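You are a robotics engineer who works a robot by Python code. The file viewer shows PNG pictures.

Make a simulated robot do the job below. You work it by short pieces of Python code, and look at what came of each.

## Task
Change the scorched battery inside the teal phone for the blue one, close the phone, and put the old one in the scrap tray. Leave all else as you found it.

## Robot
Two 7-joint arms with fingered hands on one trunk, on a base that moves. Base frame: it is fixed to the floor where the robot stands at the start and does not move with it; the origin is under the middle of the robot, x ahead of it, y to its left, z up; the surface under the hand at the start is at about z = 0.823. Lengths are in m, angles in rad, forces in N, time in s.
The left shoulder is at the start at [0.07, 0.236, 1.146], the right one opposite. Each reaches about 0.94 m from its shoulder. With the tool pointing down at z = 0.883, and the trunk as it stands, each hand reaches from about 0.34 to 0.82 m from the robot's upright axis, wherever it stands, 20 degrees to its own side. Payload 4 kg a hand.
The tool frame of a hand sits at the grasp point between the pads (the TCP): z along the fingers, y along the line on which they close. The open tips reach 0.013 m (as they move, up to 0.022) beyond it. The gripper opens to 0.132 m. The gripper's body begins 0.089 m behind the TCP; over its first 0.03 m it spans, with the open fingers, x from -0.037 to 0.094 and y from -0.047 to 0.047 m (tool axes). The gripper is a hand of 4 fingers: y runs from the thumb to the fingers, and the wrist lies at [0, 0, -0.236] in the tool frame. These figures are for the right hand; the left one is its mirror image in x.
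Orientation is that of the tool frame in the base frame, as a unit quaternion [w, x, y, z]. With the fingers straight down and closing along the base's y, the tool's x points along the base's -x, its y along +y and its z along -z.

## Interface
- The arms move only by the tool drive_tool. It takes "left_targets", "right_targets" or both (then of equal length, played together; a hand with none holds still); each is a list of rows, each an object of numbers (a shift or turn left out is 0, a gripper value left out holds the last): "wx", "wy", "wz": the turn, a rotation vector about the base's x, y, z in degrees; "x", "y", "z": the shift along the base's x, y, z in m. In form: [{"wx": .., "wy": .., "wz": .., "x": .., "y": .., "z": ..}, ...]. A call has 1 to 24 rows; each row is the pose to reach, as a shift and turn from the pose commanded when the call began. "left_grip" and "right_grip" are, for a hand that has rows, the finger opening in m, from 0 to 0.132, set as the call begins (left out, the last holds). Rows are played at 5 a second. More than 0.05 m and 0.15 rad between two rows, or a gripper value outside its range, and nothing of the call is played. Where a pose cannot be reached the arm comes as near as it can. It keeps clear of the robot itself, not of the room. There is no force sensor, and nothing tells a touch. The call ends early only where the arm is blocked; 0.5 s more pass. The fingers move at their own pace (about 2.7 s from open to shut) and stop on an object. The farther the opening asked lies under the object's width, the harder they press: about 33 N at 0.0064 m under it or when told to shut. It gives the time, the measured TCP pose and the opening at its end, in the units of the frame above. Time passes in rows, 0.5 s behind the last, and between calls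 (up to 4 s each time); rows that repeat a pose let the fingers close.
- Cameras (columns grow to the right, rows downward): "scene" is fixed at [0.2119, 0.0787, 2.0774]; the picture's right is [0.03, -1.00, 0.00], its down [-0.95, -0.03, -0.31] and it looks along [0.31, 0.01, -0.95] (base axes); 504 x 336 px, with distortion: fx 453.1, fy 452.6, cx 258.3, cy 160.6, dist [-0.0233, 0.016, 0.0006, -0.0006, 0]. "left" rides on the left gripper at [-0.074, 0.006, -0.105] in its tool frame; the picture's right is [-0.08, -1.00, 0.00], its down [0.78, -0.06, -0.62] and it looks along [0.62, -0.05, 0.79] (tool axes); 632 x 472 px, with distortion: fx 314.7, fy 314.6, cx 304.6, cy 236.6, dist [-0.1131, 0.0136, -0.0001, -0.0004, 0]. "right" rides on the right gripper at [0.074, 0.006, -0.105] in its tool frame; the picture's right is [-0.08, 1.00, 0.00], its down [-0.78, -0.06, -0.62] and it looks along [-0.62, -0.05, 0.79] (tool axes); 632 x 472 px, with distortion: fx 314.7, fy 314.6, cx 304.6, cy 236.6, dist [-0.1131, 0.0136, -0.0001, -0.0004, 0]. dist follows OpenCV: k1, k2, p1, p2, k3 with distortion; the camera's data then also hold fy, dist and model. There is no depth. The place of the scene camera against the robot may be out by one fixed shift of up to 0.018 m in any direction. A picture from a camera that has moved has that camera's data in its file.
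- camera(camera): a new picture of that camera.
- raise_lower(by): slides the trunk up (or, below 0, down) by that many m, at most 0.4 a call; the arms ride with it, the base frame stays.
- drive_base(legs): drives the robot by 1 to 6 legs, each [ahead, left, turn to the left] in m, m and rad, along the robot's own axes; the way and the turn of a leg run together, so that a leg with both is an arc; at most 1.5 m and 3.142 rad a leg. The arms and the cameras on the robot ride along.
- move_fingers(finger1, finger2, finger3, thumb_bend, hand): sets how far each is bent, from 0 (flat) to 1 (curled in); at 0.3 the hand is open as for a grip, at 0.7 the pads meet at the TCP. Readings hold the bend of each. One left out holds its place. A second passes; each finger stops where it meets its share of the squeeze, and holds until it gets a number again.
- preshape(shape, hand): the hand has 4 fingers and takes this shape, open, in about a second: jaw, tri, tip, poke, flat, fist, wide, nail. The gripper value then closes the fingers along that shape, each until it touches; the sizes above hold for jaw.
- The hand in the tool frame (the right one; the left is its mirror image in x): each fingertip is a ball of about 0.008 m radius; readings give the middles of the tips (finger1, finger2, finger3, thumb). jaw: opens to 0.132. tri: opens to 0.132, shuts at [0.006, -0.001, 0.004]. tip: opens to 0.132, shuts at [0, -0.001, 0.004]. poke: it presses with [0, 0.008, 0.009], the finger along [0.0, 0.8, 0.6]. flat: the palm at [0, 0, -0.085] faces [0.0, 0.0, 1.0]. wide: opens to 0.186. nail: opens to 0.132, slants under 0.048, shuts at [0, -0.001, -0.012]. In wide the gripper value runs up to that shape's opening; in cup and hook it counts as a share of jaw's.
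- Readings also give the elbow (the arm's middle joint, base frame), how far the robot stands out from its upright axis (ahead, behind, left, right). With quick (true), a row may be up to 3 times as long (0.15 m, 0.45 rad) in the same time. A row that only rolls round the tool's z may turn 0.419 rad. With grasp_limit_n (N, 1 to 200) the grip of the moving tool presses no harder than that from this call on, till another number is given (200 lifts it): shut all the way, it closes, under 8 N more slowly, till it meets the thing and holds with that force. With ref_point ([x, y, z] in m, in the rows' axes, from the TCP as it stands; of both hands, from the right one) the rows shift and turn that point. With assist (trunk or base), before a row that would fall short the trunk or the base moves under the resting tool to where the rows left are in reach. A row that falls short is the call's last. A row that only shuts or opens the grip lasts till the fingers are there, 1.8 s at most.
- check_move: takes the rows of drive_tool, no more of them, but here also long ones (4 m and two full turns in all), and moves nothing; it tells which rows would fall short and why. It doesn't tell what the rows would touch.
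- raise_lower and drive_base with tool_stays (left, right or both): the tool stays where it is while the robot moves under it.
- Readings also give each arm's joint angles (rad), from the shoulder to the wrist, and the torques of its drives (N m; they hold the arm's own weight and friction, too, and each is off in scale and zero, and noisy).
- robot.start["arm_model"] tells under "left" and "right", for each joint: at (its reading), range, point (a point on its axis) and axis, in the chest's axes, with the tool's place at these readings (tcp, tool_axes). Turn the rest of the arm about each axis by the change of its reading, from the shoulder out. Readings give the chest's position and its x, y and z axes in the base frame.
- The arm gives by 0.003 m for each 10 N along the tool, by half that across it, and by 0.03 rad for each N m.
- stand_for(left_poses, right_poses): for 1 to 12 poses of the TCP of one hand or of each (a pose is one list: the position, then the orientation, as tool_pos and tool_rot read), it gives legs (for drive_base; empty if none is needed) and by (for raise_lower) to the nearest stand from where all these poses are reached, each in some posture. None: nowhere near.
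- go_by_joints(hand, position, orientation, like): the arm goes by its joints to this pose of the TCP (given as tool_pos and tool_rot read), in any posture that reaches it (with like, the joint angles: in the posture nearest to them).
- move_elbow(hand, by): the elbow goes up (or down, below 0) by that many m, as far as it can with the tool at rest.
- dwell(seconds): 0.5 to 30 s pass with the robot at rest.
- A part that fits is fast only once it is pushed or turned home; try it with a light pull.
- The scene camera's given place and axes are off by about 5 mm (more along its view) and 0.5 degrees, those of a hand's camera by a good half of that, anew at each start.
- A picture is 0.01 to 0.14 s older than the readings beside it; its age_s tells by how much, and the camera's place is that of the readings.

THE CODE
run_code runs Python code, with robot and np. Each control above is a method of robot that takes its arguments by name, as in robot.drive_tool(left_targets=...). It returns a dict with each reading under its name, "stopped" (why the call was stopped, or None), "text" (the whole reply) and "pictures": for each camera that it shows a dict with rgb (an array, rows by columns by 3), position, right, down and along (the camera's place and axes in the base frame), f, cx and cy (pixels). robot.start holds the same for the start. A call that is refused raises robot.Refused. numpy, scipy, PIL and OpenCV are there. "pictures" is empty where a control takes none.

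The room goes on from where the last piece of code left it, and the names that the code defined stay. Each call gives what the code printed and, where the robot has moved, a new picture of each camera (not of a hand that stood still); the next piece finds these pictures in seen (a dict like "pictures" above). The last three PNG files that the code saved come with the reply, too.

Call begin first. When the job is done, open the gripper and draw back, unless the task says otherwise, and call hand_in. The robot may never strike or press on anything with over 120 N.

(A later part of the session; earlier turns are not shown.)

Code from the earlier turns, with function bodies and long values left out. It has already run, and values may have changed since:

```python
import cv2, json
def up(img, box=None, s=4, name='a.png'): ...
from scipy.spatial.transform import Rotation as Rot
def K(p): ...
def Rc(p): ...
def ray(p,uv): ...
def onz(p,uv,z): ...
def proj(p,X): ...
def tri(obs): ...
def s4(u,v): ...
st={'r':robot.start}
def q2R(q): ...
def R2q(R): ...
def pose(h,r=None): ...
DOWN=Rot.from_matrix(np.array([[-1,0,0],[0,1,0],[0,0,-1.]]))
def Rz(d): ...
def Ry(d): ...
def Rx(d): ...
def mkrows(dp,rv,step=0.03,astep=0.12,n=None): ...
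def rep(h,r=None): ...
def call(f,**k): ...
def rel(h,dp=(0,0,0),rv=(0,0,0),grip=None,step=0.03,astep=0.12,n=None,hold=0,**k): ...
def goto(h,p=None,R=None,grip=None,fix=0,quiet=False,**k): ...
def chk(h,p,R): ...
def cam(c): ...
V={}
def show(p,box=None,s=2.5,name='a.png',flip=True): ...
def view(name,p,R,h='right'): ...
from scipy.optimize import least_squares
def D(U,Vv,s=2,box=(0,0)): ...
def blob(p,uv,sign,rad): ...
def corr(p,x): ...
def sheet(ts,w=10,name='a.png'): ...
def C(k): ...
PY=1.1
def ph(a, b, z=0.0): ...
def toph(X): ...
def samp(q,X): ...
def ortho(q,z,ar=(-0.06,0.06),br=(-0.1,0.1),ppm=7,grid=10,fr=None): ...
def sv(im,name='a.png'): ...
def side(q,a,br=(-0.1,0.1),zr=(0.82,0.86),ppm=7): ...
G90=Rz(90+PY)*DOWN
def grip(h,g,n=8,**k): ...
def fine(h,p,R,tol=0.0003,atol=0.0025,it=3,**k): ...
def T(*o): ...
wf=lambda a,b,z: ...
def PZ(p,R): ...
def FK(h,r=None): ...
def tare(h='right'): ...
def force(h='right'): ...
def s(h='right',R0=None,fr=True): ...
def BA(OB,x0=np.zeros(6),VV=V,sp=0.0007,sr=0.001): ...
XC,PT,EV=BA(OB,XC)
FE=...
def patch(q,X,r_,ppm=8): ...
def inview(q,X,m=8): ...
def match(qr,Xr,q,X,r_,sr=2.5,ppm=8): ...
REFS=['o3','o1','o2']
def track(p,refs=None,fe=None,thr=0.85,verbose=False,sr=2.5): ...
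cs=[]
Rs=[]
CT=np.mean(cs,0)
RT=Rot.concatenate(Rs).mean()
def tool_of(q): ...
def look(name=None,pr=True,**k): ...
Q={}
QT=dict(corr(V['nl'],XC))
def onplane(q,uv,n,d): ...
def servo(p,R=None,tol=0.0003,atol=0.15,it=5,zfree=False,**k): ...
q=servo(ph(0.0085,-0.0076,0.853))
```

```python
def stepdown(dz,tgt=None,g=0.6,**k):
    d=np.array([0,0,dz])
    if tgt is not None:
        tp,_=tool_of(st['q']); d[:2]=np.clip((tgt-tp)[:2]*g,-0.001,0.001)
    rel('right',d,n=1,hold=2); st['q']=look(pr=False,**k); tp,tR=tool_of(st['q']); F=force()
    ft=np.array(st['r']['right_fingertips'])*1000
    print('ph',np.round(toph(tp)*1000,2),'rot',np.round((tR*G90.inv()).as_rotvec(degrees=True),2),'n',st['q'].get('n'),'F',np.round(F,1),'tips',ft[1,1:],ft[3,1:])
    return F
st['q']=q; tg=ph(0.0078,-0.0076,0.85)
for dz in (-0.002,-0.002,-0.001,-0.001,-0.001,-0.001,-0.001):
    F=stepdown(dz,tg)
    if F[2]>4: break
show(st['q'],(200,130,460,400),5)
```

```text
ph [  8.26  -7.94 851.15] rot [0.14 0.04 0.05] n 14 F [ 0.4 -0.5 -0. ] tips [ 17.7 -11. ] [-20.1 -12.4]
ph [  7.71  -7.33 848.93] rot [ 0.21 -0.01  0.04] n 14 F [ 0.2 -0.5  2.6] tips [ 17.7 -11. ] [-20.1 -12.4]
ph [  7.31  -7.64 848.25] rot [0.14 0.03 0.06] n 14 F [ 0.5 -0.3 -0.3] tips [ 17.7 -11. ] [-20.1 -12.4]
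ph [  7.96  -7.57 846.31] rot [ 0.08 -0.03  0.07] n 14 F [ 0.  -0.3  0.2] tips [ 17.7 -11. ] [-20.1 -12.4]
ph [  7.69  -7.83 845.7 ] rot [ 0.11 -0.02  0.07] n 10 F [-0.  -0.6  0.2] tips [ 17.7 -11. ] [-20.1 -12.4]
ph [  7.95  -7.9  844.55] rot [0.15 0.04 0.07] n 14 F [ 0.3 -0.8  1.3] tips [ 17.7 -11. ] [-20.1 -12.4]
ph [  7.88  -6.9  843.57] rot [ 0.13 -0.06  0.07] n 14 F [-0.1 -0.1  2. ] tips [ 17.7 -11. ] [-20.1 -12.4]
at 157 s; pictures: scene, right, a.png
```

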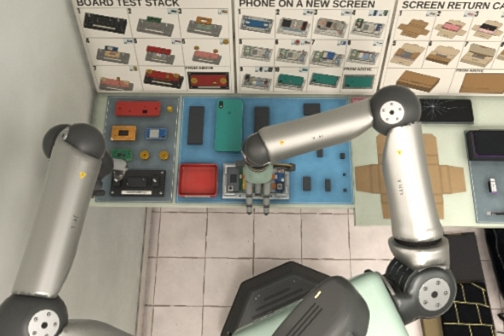

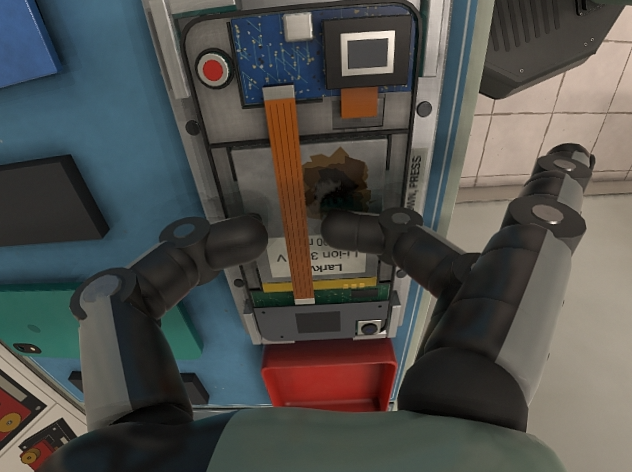

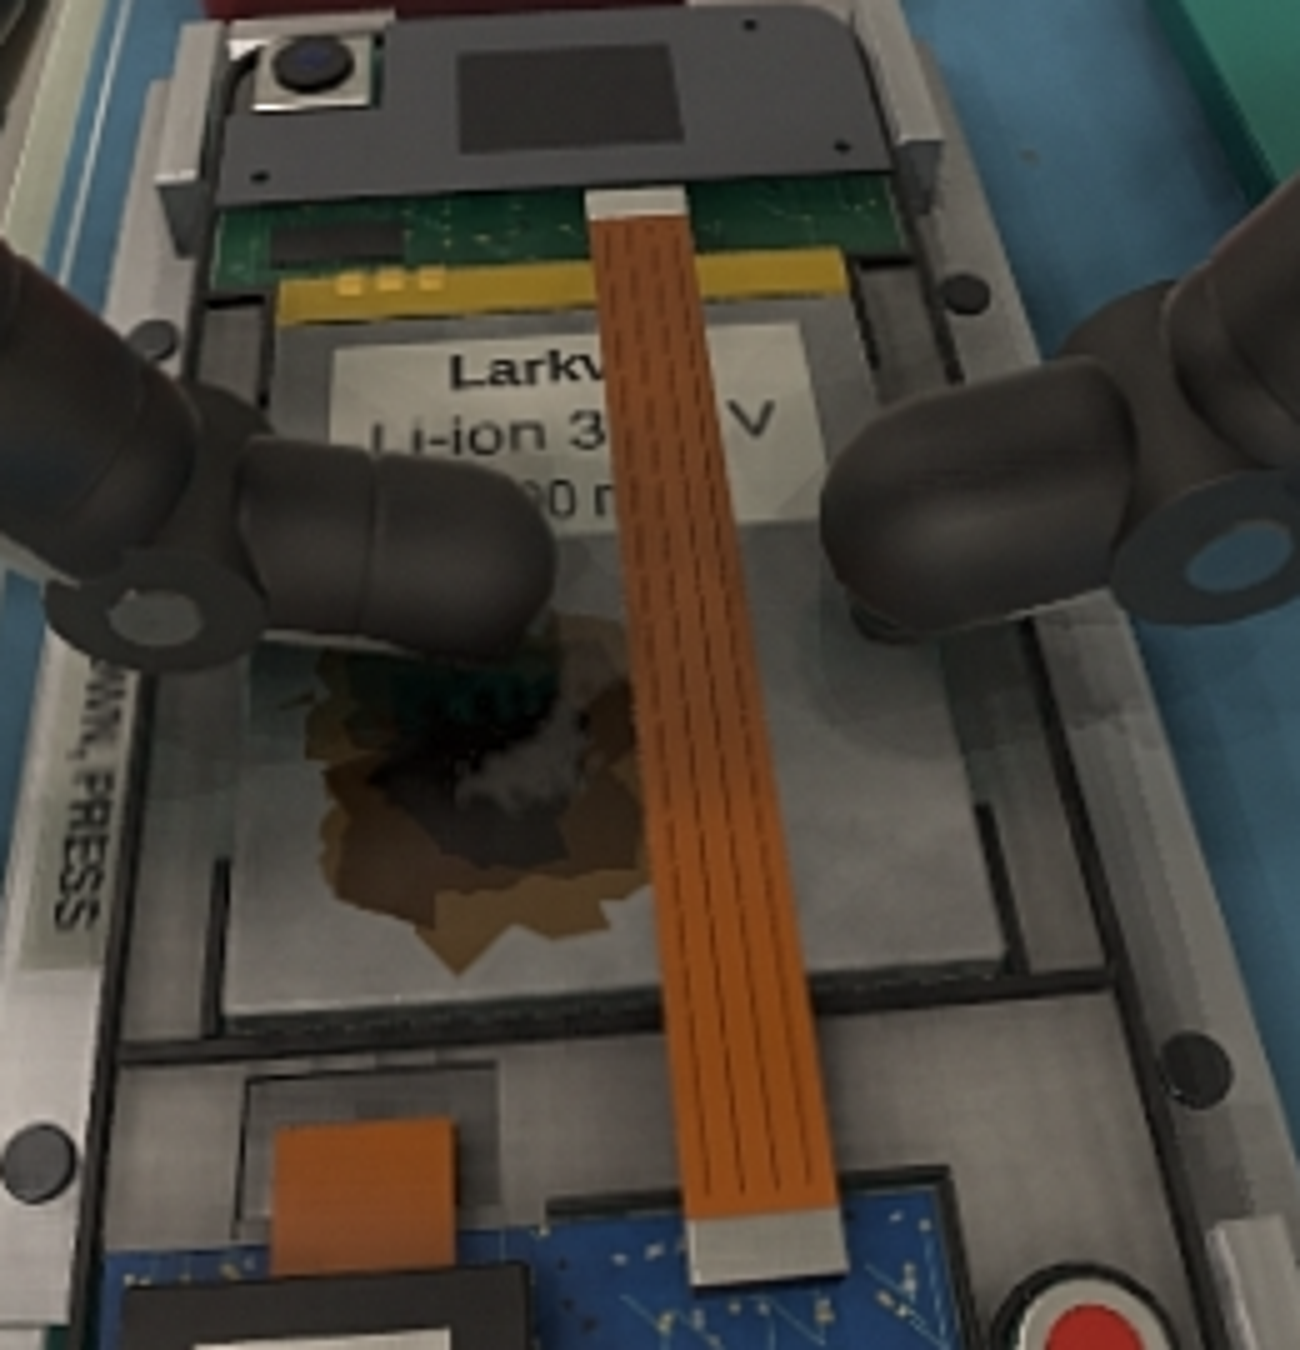

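```python
def tipshift(p,ref,boxes=((385,205,412,230),(172,218,200,245))):
    out=[]
    for b in boxes:
        t=cv2.resize(ref['rgb'][b[1]:b[3],b[0]:b[2]],None,fx=8,fy=8,interpolation=cv2.INTER_CUBIC)
        w=cv2.resize(p['rgb'][b[1]-8:b[3]+8,b[0]-8:b[2]+8],None,fx=8,fy=8,interpolation=cv2.INTER_CUBIC)
        _,mx,_,(j,i)=cv2.minMaxLoc(cv2.matchTemplate(w,t,cv2.TM_CCOEFF_NORMED)); out.append((j/8-8,i/8-8,round(mx,2)))
    return out
ref0=q
print(tipshift(st['q'],ref0))
for dz in (-0.0007,-0.0007):
    F=stepdown(dz,tg); print(tipshift(st['q'],ref0))
    if F[2]>5: break
show(st['q'],(200,130,460,400),5)
```

```text
[(0.25, 0.0, 0.72), (0.0, 0.0, 0.99)]
ph [  7.36  -7.91 843.33] rot [ 0.17 -0.04  0.05] n 14 F [0.7 0.4 1.9] tips [ 17.7 -11. ] [-20.1 -12.4]
[(2.375, 0.625, 0.73), (0.0, 0.0, 0.99)]
ph [  7.49  -8.14 843.54] rot [ 0.18 -0.08  0.05] n 14 F [ 0.5 -0.1  1.8] tips [ 17.7 -11. ] [-18.6 -11.7]
[(0.375, 0.25, 0.72), (1.875, -0.625, 0.98)]
at 158 s; pictures: scene, a.png
```

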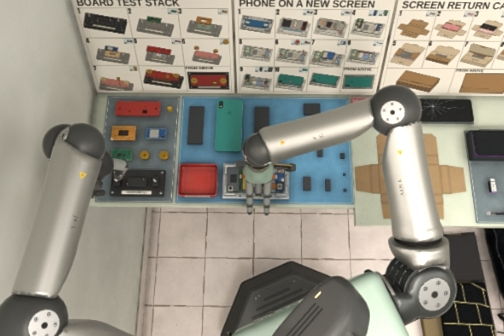

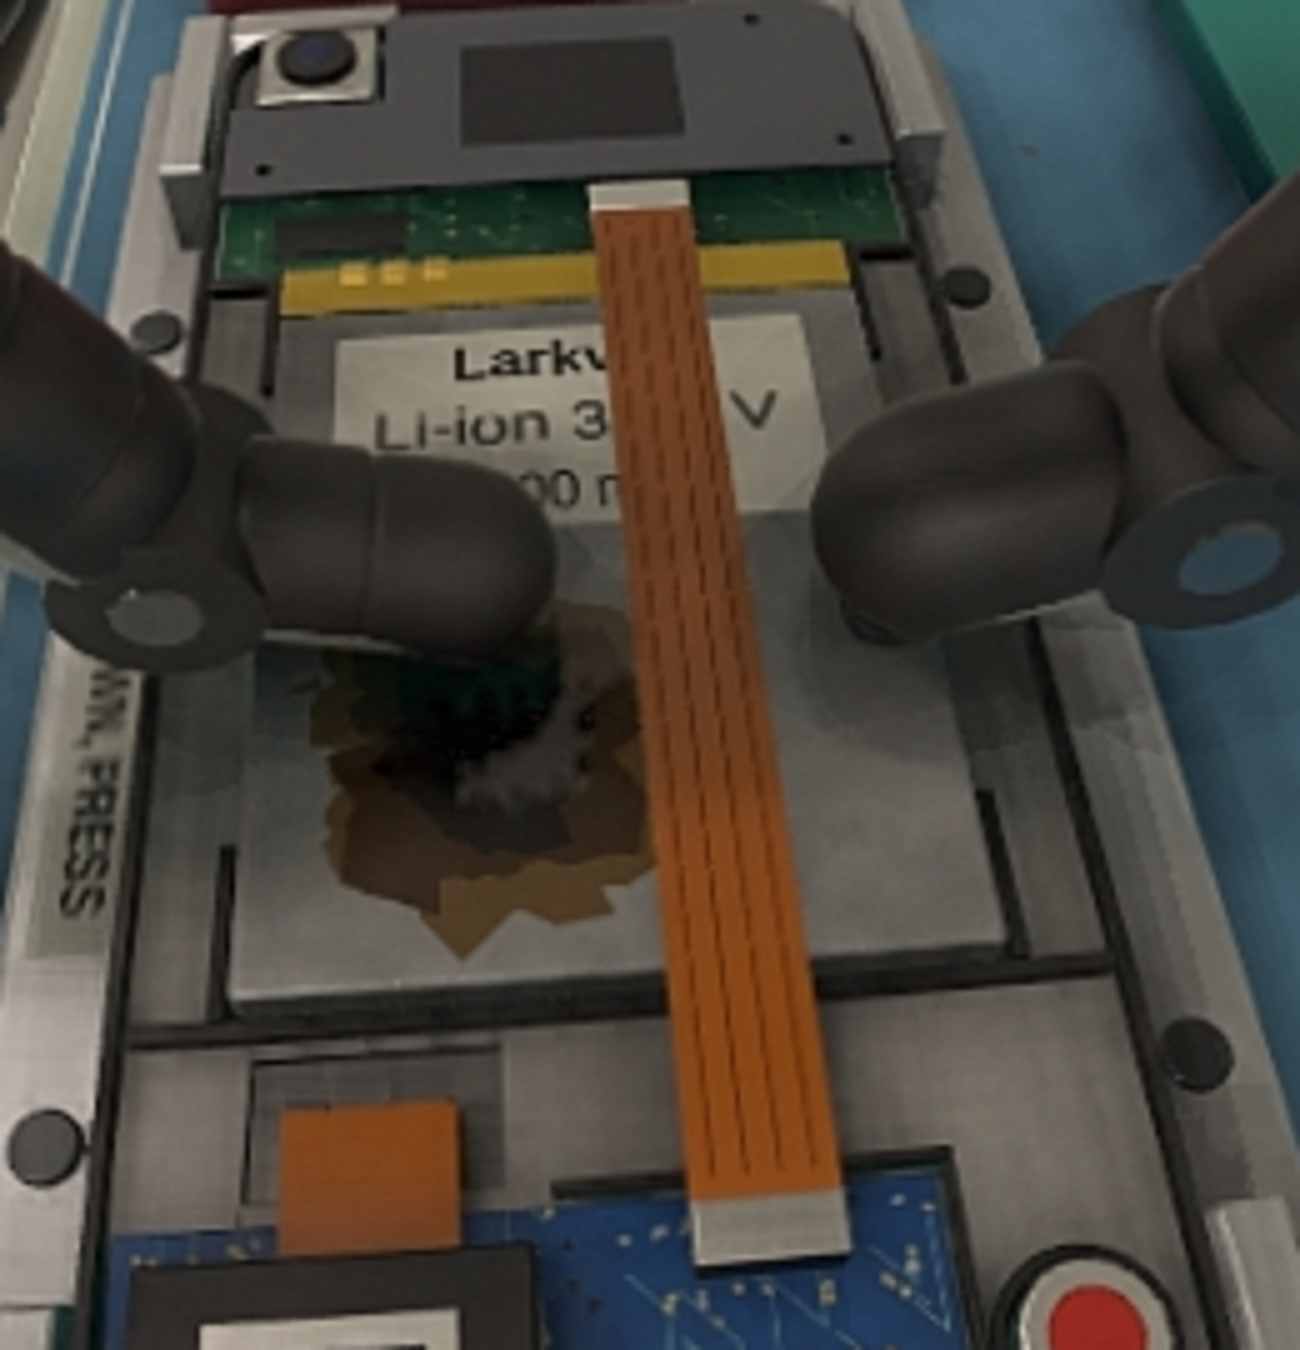

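```python
F=stepdown(-0.0005,tg); print(tipshift(st['q'],ref0))
r=grip('right',0.0,n=8,grasp_limit_n=5)
q=look('x1'); print(force())
show(q,(200,130,460,400),5)
```

```text
ph [  8.04  -7.56 843.32] rot [ 0.14 -0.06  0.02] n 14 F [-0.2 -2.   4.8] tips [ 17.7 -11. ] [-19.3 -13.4]
[(0.125, 0.0, 0.7), (3.75, -0.875, 0.99)]
grip 0.0 gap 0.0045 tips [[0.023, 0.0919, -0.0031], [0.0008, 0.0099, -0.0104], [-0.0233, 0.0932, -0.004], [-0.0001, -0.012, -0.0128]] [0.11, 0.74, 0.11, 0.89]
seen ph [  7.26  -7.05 843.3 ] rot [ 0.16 -0.    0.11] n 14 | read [  7.9  -6.7 844.6]
[-0.6653 -0.4082  3.6504]
at 161 s; pictures: scene, right, a.png
```

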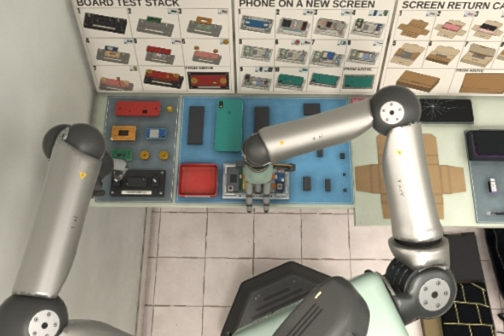

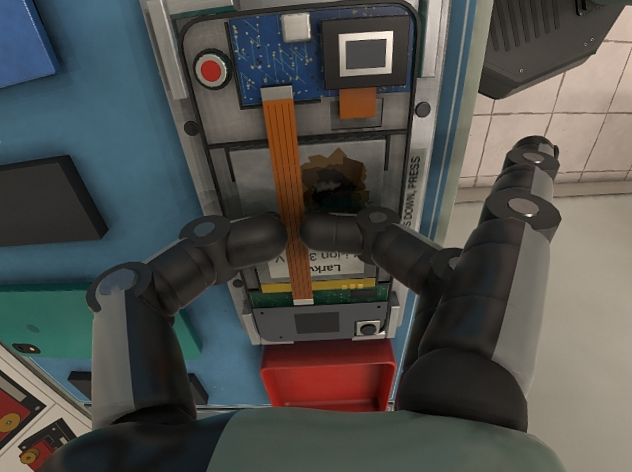

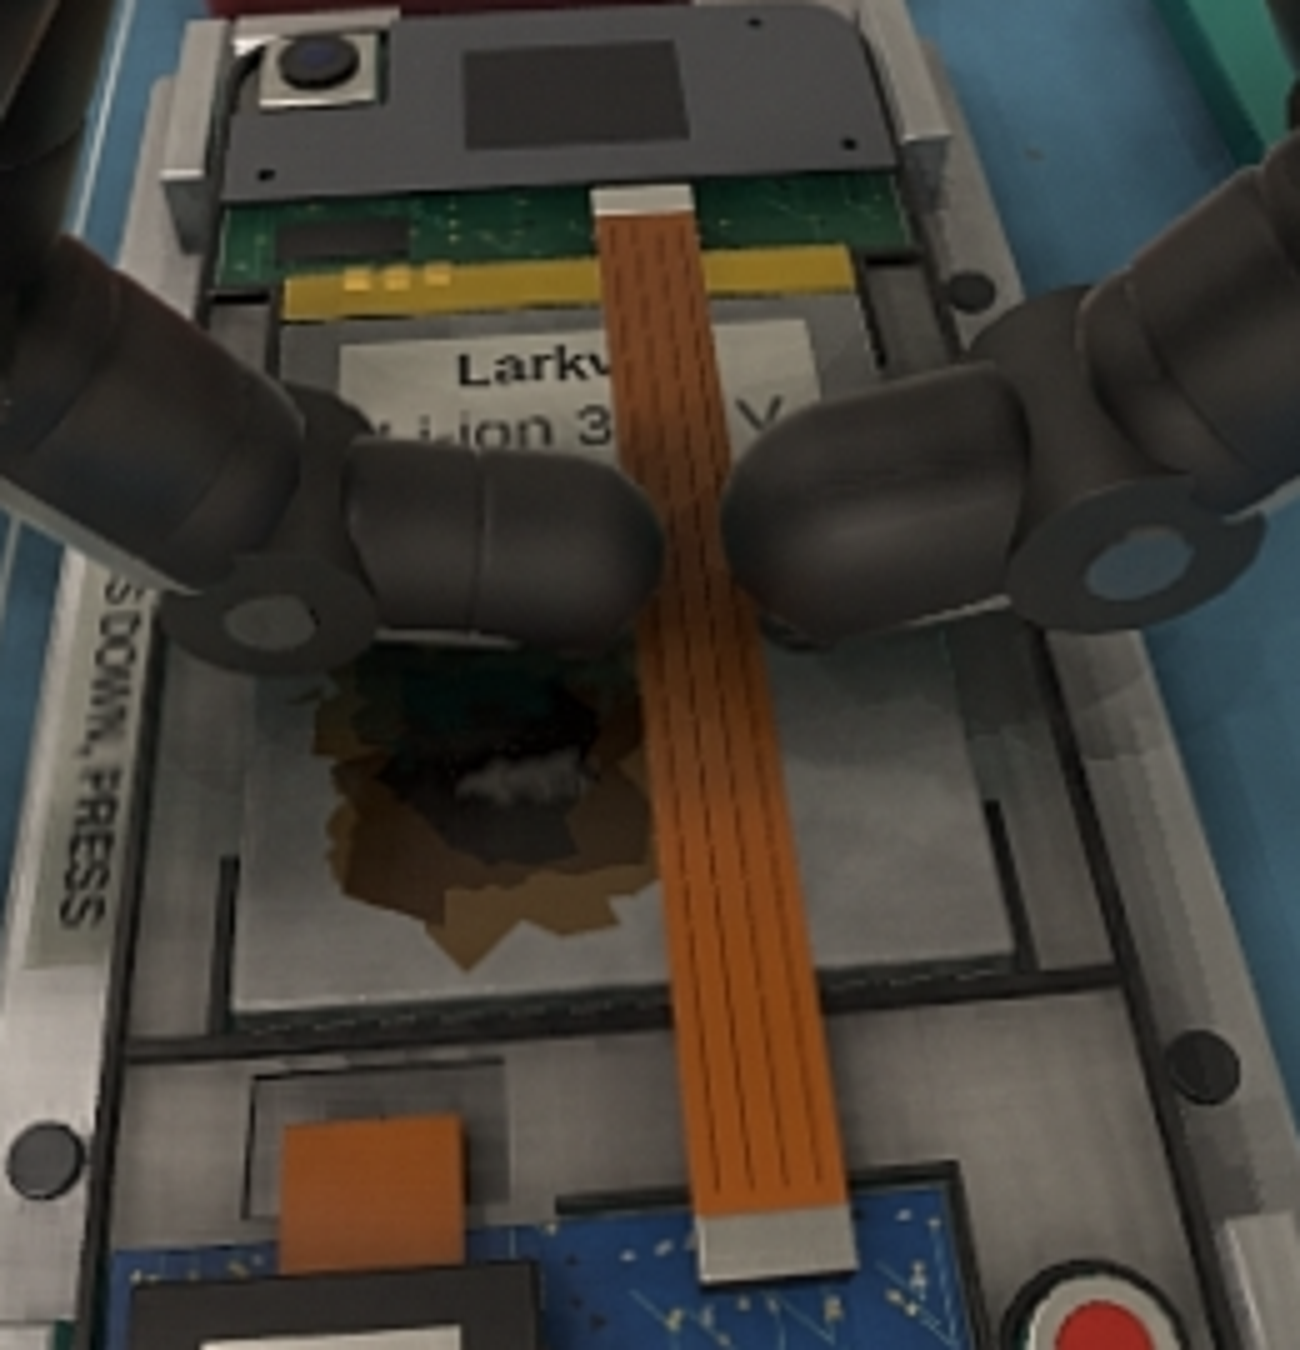

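```python
st['q']=q; ims=[]
for dz in (0.0015,0.001,0.001,0.001):
    F=stepdown(dz); print(st['r']['right_finger_gap']); ims.append(st['q'])
def strip(ims,box=(270,150,400,400),s_=3,name='a.png'):
    sv(np.hstack([cv2.resize(i['rgb'][::-1,::-1][box[1]:box[3],box[0]:box[2]],None,fx=s_,fy=s_,interpolation=cv2.INTER_CUBIC) for i in ims]),name)
strip(ims)
```

```text
ph [  7.24  -7.04 843.56] rot [0.12 0.01 0.11] n 14 F [-2.2 -0.4  0.5] tips [  8.7 -10.8] [-12.  -12.8]
0.0041
ph [  8.39  -7.18 844.88] rot [ 0.15 -0.04  0.05] n 14 F [ 0.2 -0.3  0.2] tips [  8.7 -10.8] [-13.  -11.6]
0.0036
ph [  8.15  -7.06 845.26] rot [ 0.14 -0.02  0.05] n 14 F [ 0.2  0.6 -0.3] tips [  8.7 -10.8] [-13.  -11.6]
0.0036
ph [  8.04  -7.21 846.97] rot [ 0.14 -0.09  0.05] n 14 F [ 0.2 -0.3  1.3] tips [  8.7 -10.8] [-13.  -11.6]
0.0036
at 164 s; pictures: scene, right, a.png
```

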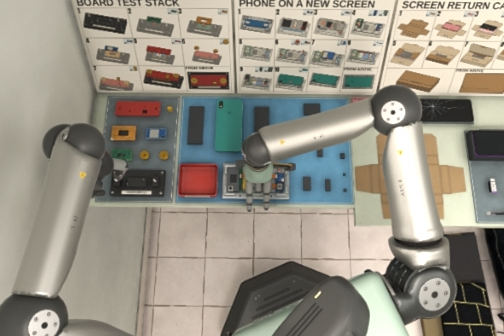

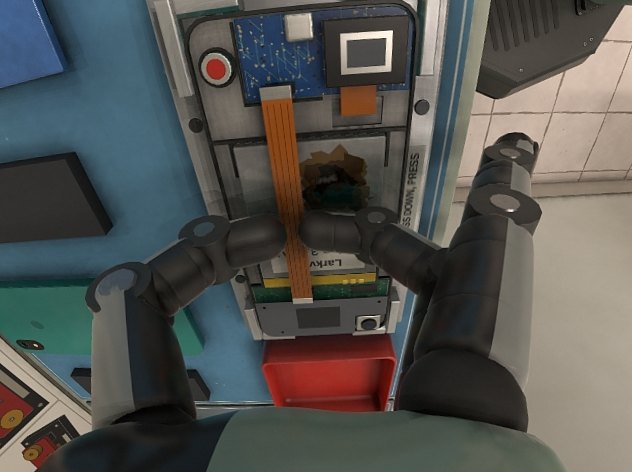

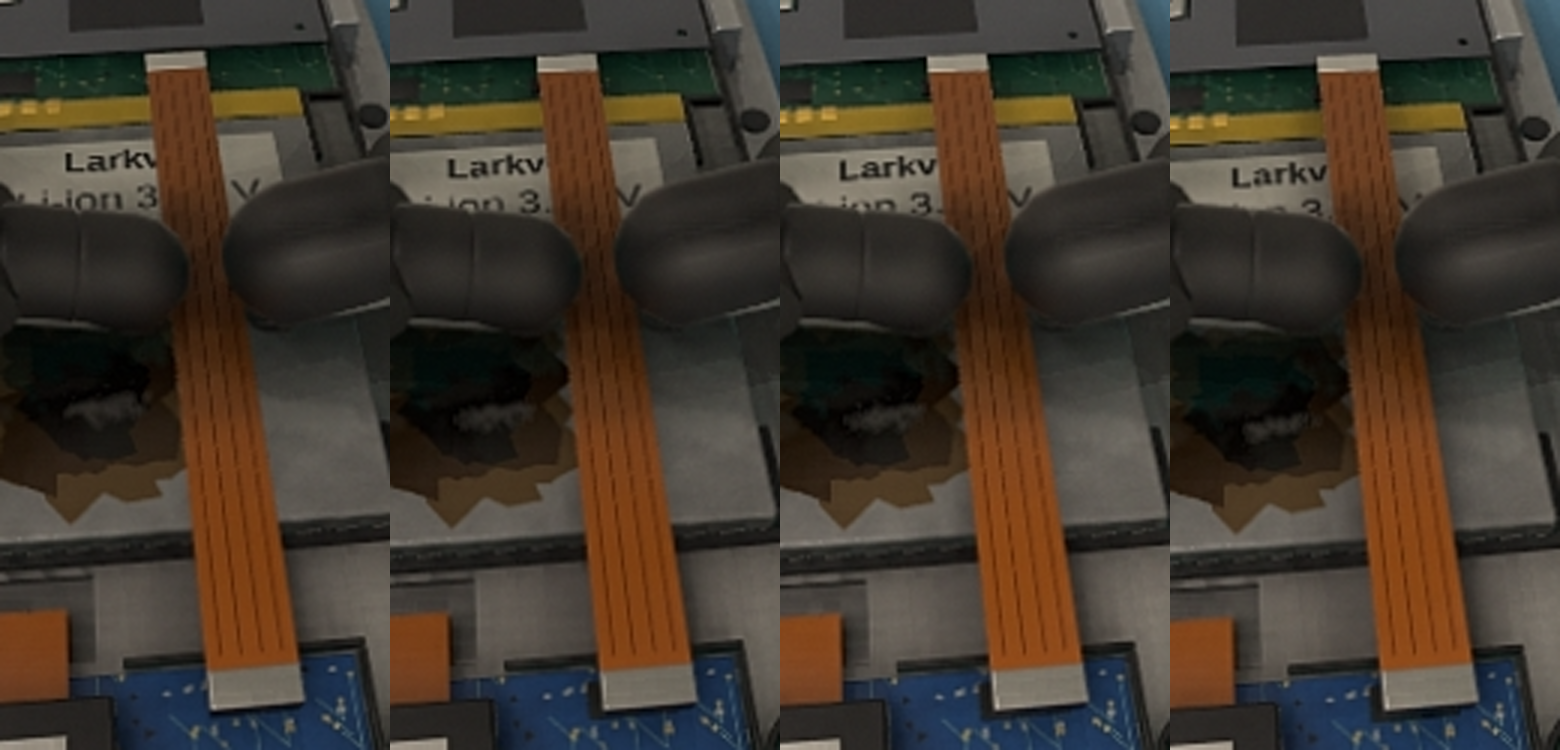

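```python
rel('right',(0,0,0.012),n=4,hold=1); q1=look('x2')
rel('right',(0,0,0.012),n=3,hold=1); 
rel('right',(0.012,0,0),n=3,hold=1); q2=look('x3')
print(st['r']['right_finger_gap'])
strip([q1,q2],(220,140,440,410),3.6)
```

```text
seen ph [  7.77  -6.1  858.45] rot [ 0.17 -0.05  0.03] n 13 | read [  7.2  -6.1 858.4]
seen ph [ 19.84  -7.03 870.87] rot [0.19 0.01 0.03] n 11 | read [ 19.8  -8.  872. ]
0.0
at 167 s; pictures: scene, right, a.png
```

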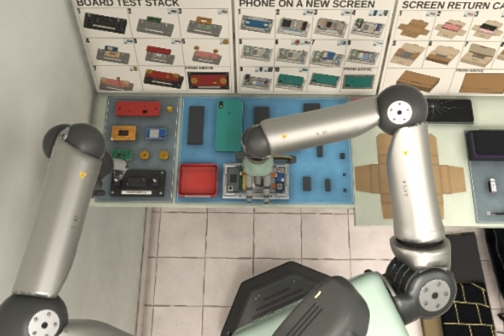

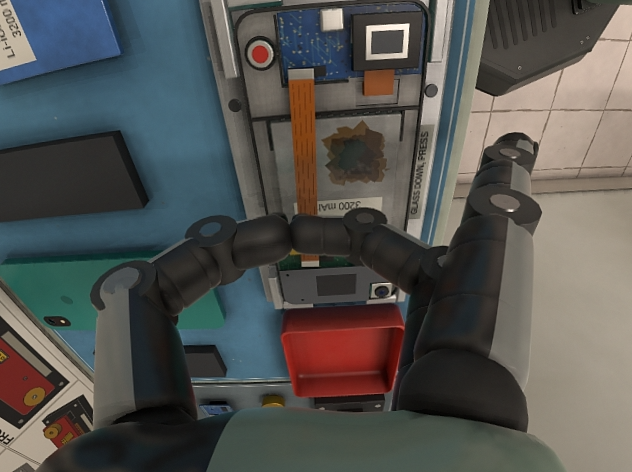

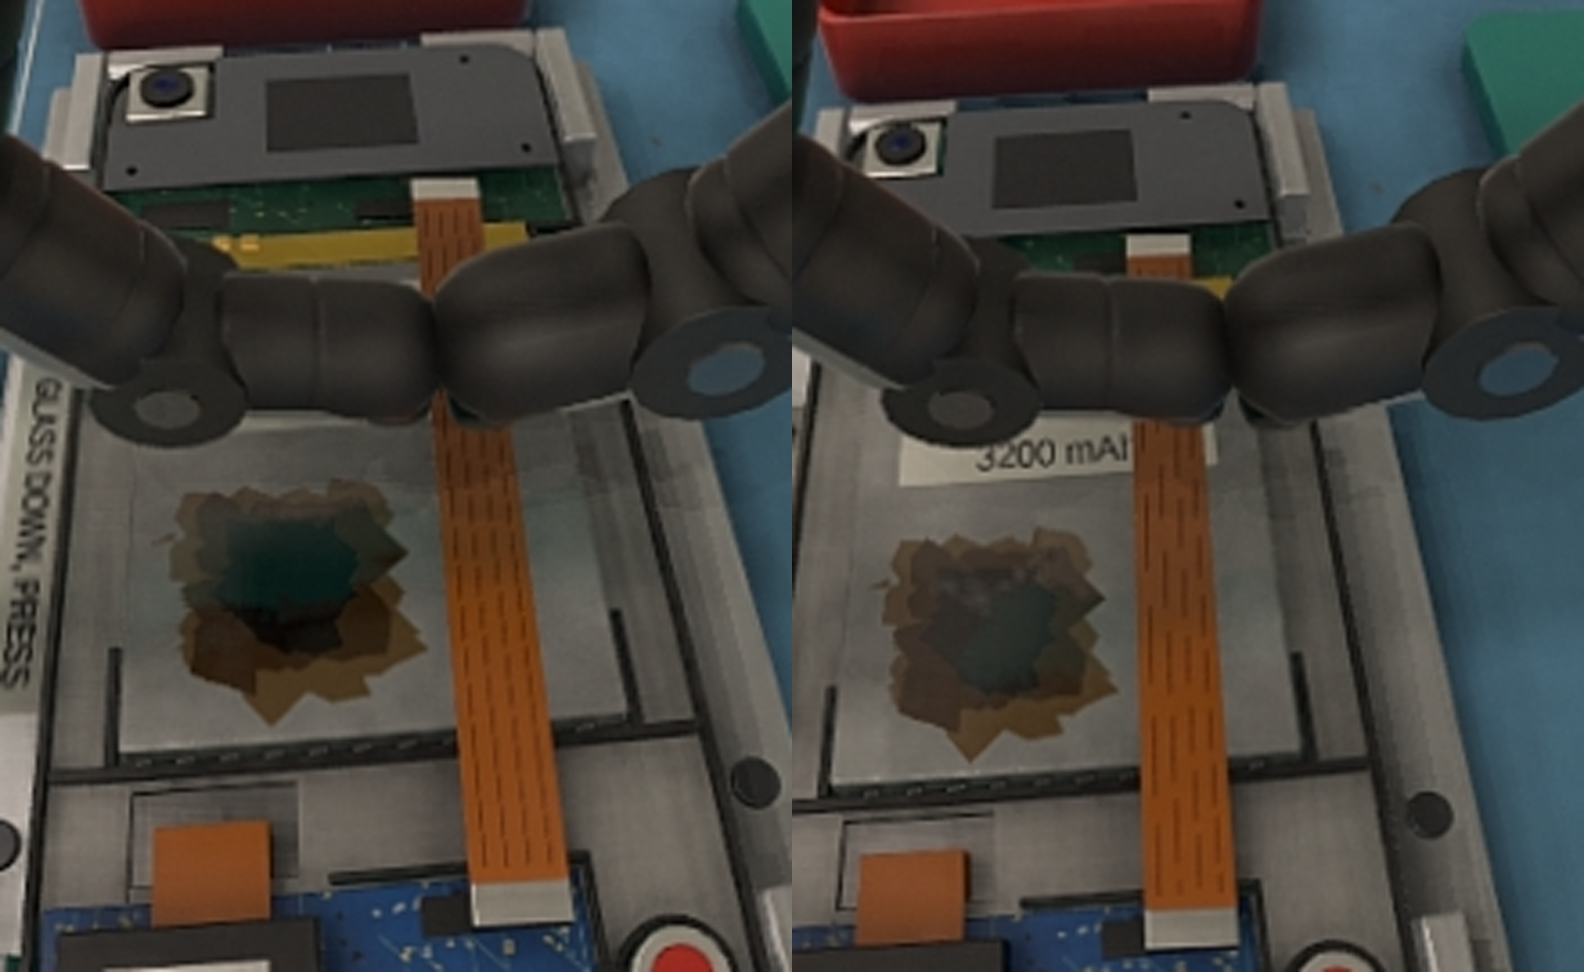

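```python
grip('right',0.03,n=4)
goto('right',ph(0.012,-0.025,0.868),G90,hold=2); q1=look('y1')
goto('right',ph(0.012,0.03,0.868),G90,hold=2); q2=look('y2')
sv(np.vstack([ortho(q,0.8472,ar=(-0.04,0.04),br=(-0.088,0.088),ppm=8) for q in (q1,q2)]),'a.png')
grip('right',0.06,n=3)
goto('right',(0.545,0.10,0.875),Rz(PY)*Ry(-30)*DOWN,step=0.02,astep=0.1,hold=3)
q3=look('y3',refs=['o5','o4'])
show(q3,(130,220,560,420),3.6,'b.png')
```

```text
grip 0.03 gap 0.0299 tips [[0.023, 0.0967, -0.0073], [0.0007, 0.0228, -0.0113], [-0.0232, 0.1031, -0.0125], [-0.0004, -0.0247, -0.0119]] [0.06, 0.66, 0.01, 0.5]
right pos [0.5669 0.0838 0.8675] rv(deg, from DOWN) [-0.   -0.13 91.13] gap 0.0299 stopped None
seen ph [ 12.68 -23.32 866.6 ] rot [ 0.1  -0.03  0.06] n 13 | read [ 13.8 -23.4 867.5]
right pos [0.5615 0.1371 0.8673] rv(deg, from DOWN) [-0.38  0.38 91.13] gap 0.0299 stopped None
seen ph [  9.6   30.44 867.09] rot [-0.35  0.03 -0.03] n 8 | read [  9.4  30.  867.3]
grip 0.06 gap 0.06 tips [[0.0229, 0.0992, -0.0093], [0.0, 0.038, -0.0024], [-0.0232, 0.1031, -0.0125], [0.0007, -0.0399, -0.0046]] [0.03, 0.53, 0.01, 0.42]
right pos [0.5465 0.0983 0.8753] rv(deg, from DOWN) [  0.46 -30.38   0.81] gap 0.06 stopped None
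seen ph [ -5.87  -7.83 874.18] rot [ 24.42 -23.16 -88.06] n 10 | read [ -6.4  -8.5 875.3]
at 177 s; pictures: scene, right, a.png, b.png
```

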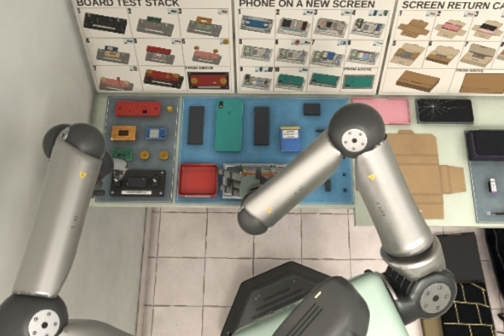

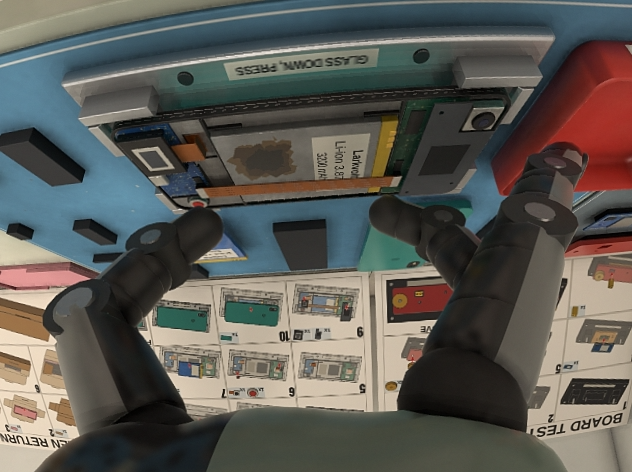

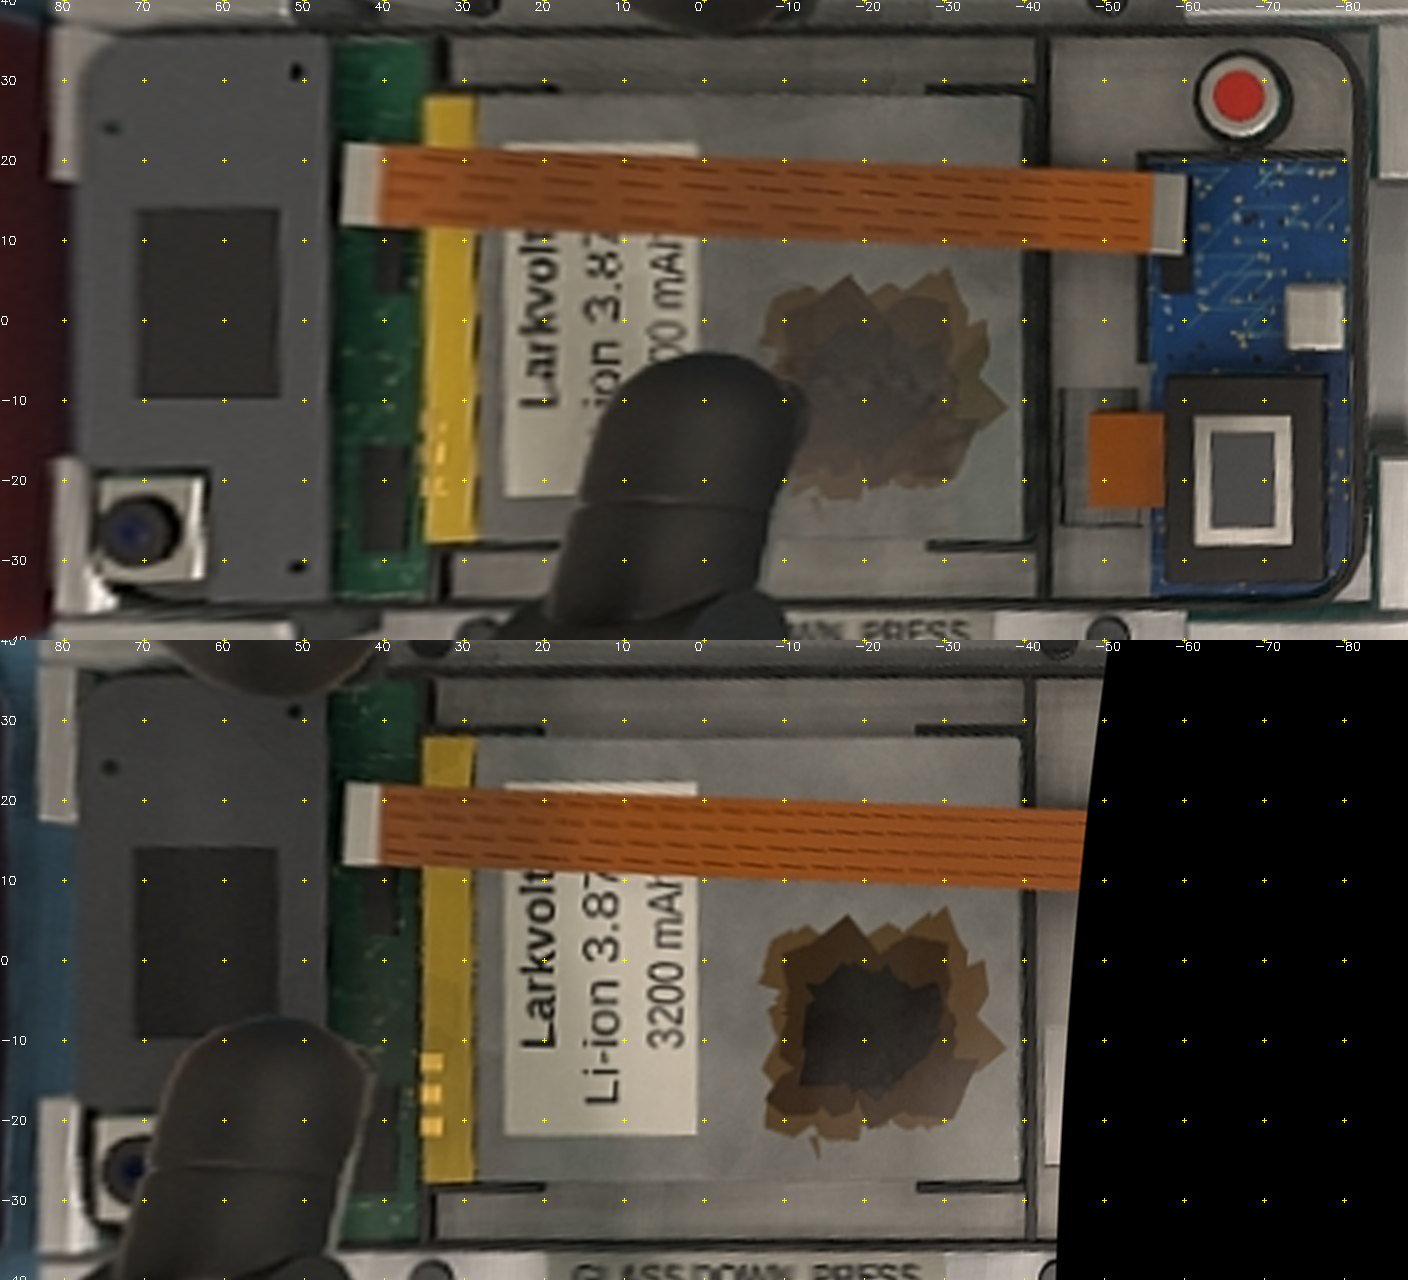

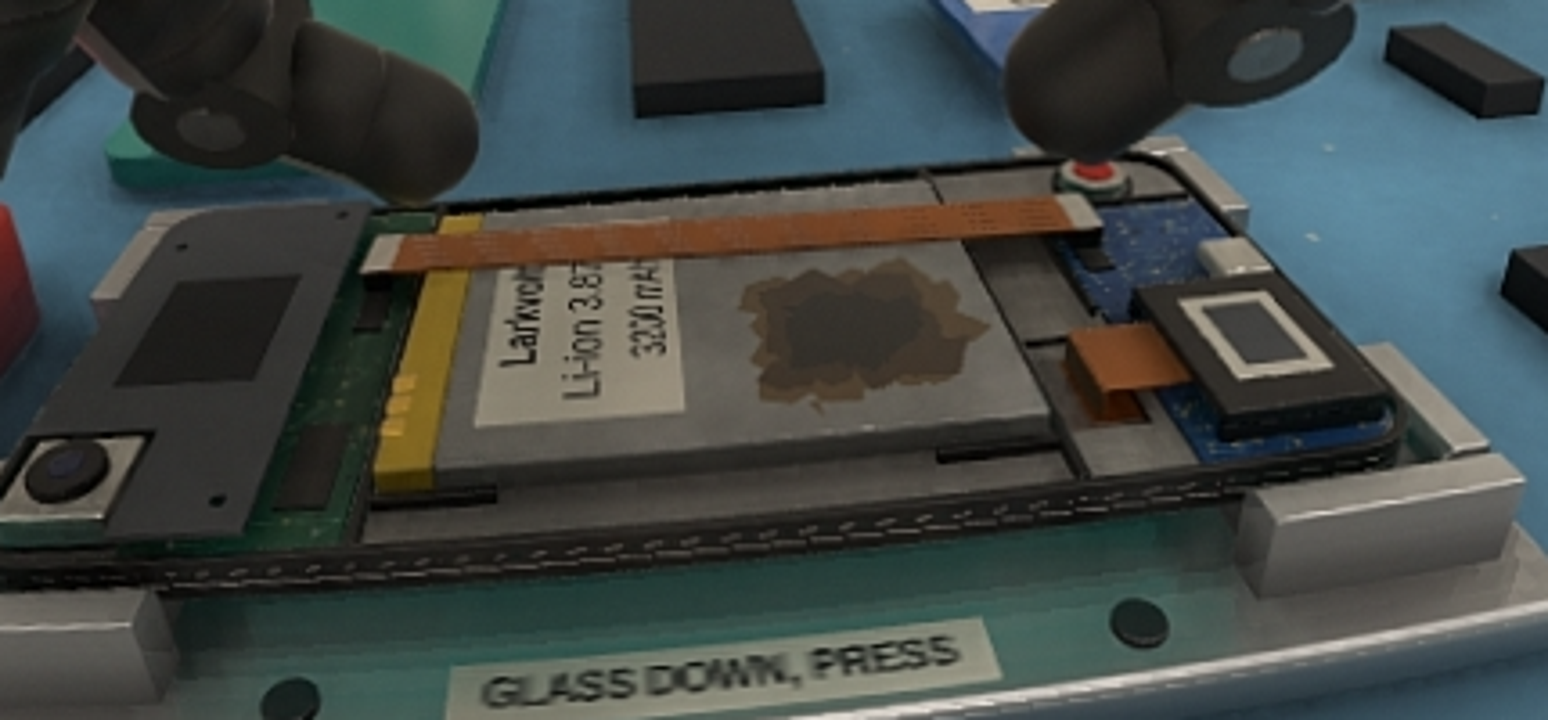

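```python
goto('right',ph(0.0135,-0.047,0.885),G90,step=0.02,astep=0.1,hold=2)
grip('right',0.012,n=8); grip('right',0.004,n=8); ims=[cam('right')]
grip('right',0.002,n=8); call('dwell',seconds=2); print(st['r']['right_fingertips']); ims.append(cam('right'))
grip('right',0.0,n=8); call('dwell',seconds=2); print(st['r']['right_fingertips']); ims.append(cam('right'))
r=call('move_fingers',finger1=0.0,finger3=0.0,hand='right'); print(r['right_finger_gap'],r['right_fingertips'],r['right_bend'],r['right_shape'])
call('dwell',seconds=2); print(st['r']['right_fingertips']); ims.append(cam('right'))
sheet([cv2.resize(i['rgb'][::-1,::-1][200:290,270:400],None,fx=6,fy=6,interpolation=cv2.INTER_CUBIC) for i in ims],2)
```

```text
right pos [0.5675 0.061  0.8843] rv(deg, from DOWN) [ 0.13  0.25 90.89] gap 0.06 stopped None
grip 0.012 gap 0.013 tips [[0.0231, 0.1022, -0.0113], [-0.0004, 0.0139, -0.0105], [-0.0224, 0.1016, -0.0103], [-0.0004, -0.0162, -0.0134]] [0.01, 0.72, 0.02, 0.56]
grip 0.004 gap 0.0046 tips [[0.0231, 0.1032, -0.0115], [0.0005, 0.0096, -0.0113], [-0.0231, 0.103, -0.0115], [-0.0004, -0.0109, -0.013]] [0.01, 0.74, 0.0, 0.89]
grip 0.002 gap 0.0 tips [[0.0228, 0.082, 0.0024], [0.0, 0.0056, -0.0106], [-0.0232, 0.082, 0.002], [0.0007, -0.0078, -0.0128]] [0.23, 0.76, 0.22, 0.89]
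[[0.0228, 0.082, 0.0024], [0.0, 0.0056, -0.0106], [-0.0231, 0.0819, 0.0011], [0.0007, -0.0078, -0.0128]]
grip 0.0 gap 0.0 tips [[0.0226, 0.0812, 0.0011], [0.0, 0.0056, -0.0106], [-0.0231, 0.0819, 0.0011], [0.0007, -0.0078, -0.0128]] [0.23, 0.76, 0.22, 0.89]
[[0.0226, 0.0812, 0.0011], [0.0, 0.0056, -0.0106], [-0.0231, 0.0819, 0.0011], [0.0007, -0.0078, -0.0128]]
0.0903 [[0.0229, 0.0935, -0.0061], [0.0, 0.0056, -0.0106], [-0.0228, 0.0942, -0.0055], [0.0007, -0.0078, -0.0128]] [0.1, 0.76, 0.1, 0.89] fingers
[[0.0234, 0.102, -0.0112], [0.0, 0.0056, -0.0106], [-0.0231, 0.1012, -0.0104], [0.0007, -0.0078, -0.0128]]
at 199 s; pictures: scene, right, a.png
```

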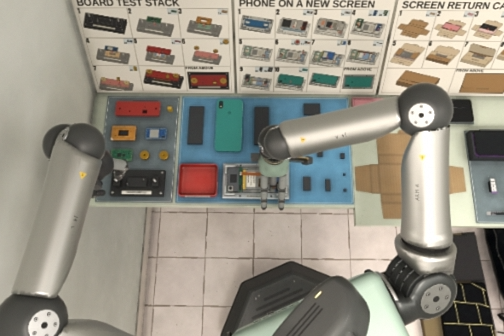

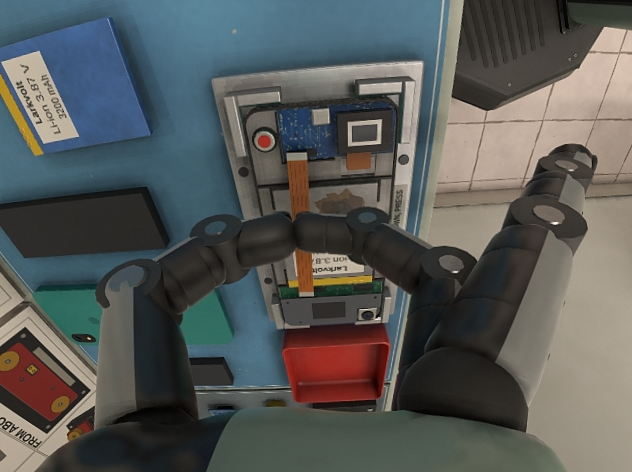

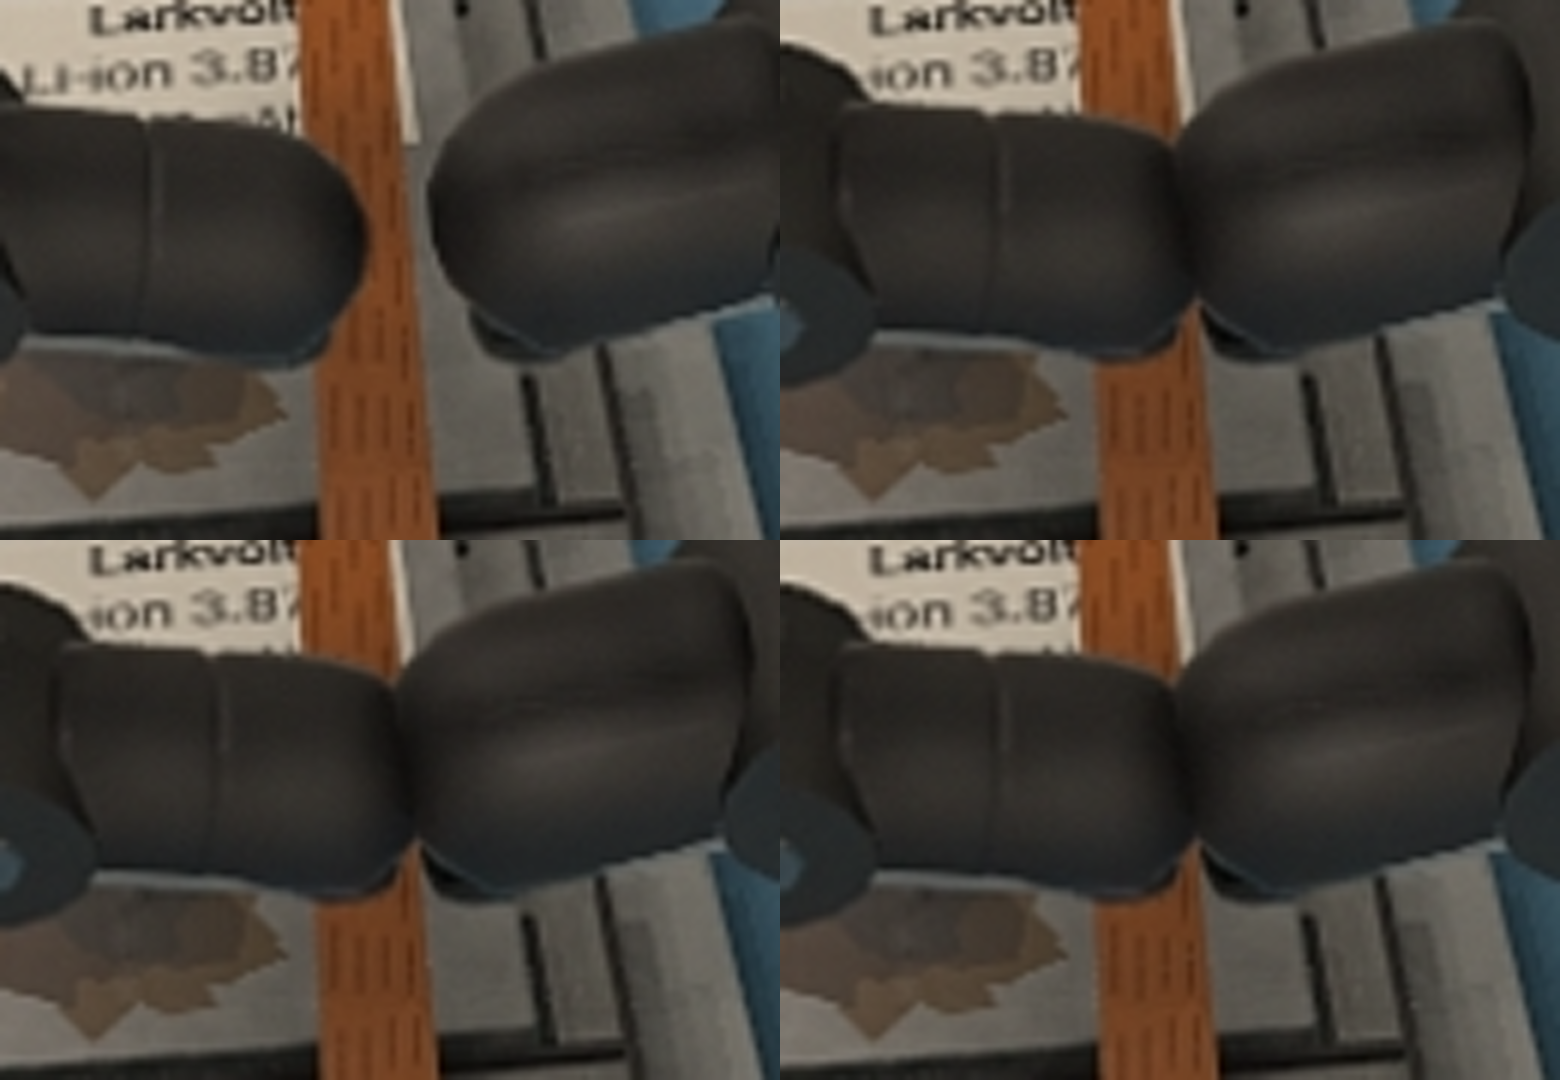

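```python
call('preshape',shape='nail',hand='right'); grip('right',0.016,n=12)
GF=Rz(90+PY-2.0)*DOWN
tg=ph(0.0135,-0.0475,0.851)
q=servo(tg,GF,it=4); tare(); st['q']=q
for dz in (-0.003,-0.002,-0.002,-0.001,-0.001):
    F=stepdown(dz,tg)
    if F[2]>4: break
show(st['q'],(200,110,460,330),5.5)
```

```text
grip 0.016 gap 0.0154 tips [[0.0233, 0.1028, -0.0121], [0.0004, 0.0157, -0.0113], [-0.0233, 0.1027, -0.0119], [0.0, -0.0168, -0.0123]] [0.01, 0.71, 0.01, 0.55]
servo 4 ph [ 13.42 -47.59 850.78] rot [ 0.09 -0.06 -0.29] n 15
ph [ 13.76 -47.71 847.87] rot [ 0.08 -0.09 -2.24] n 15 F [-0.3 -0.6  2.1] tips [ 15.7 -11.3] [-16.8 -12.3]
ph [ 13.24 -47.73 844.91] rot [ 0.03 -0.06 -2.3 ] n 14 F [-0.2  0.3 -0.3] tips [ 15.7 -11.3] [-16.8 -12.3]
ph [ 13.86 -47.93 843.22] rot [ 0.07 -0.08 -2.31] n 13 F [-0.  -0.4  0.9] tips [ 15.7 -11.3] [-16.8 -12.3]
ph [ 13.41 -46.95 842.6 ] rot [ 0.09 -0.13 -2.32] n 12 F [ 0.3 -0.1  0.5] tips [ 15.7 -11.3] [-16.8 -12.3]
ph [ 13.   -48.29 840.74] rot [ 0.11 -0.13 -2.3 ] n 13 F [ 0.  -0.1  0.2] tips [ 15.7 -11.3] [-16.8 -12.3]
at 212 s; pictures: scene, right, a.png
```

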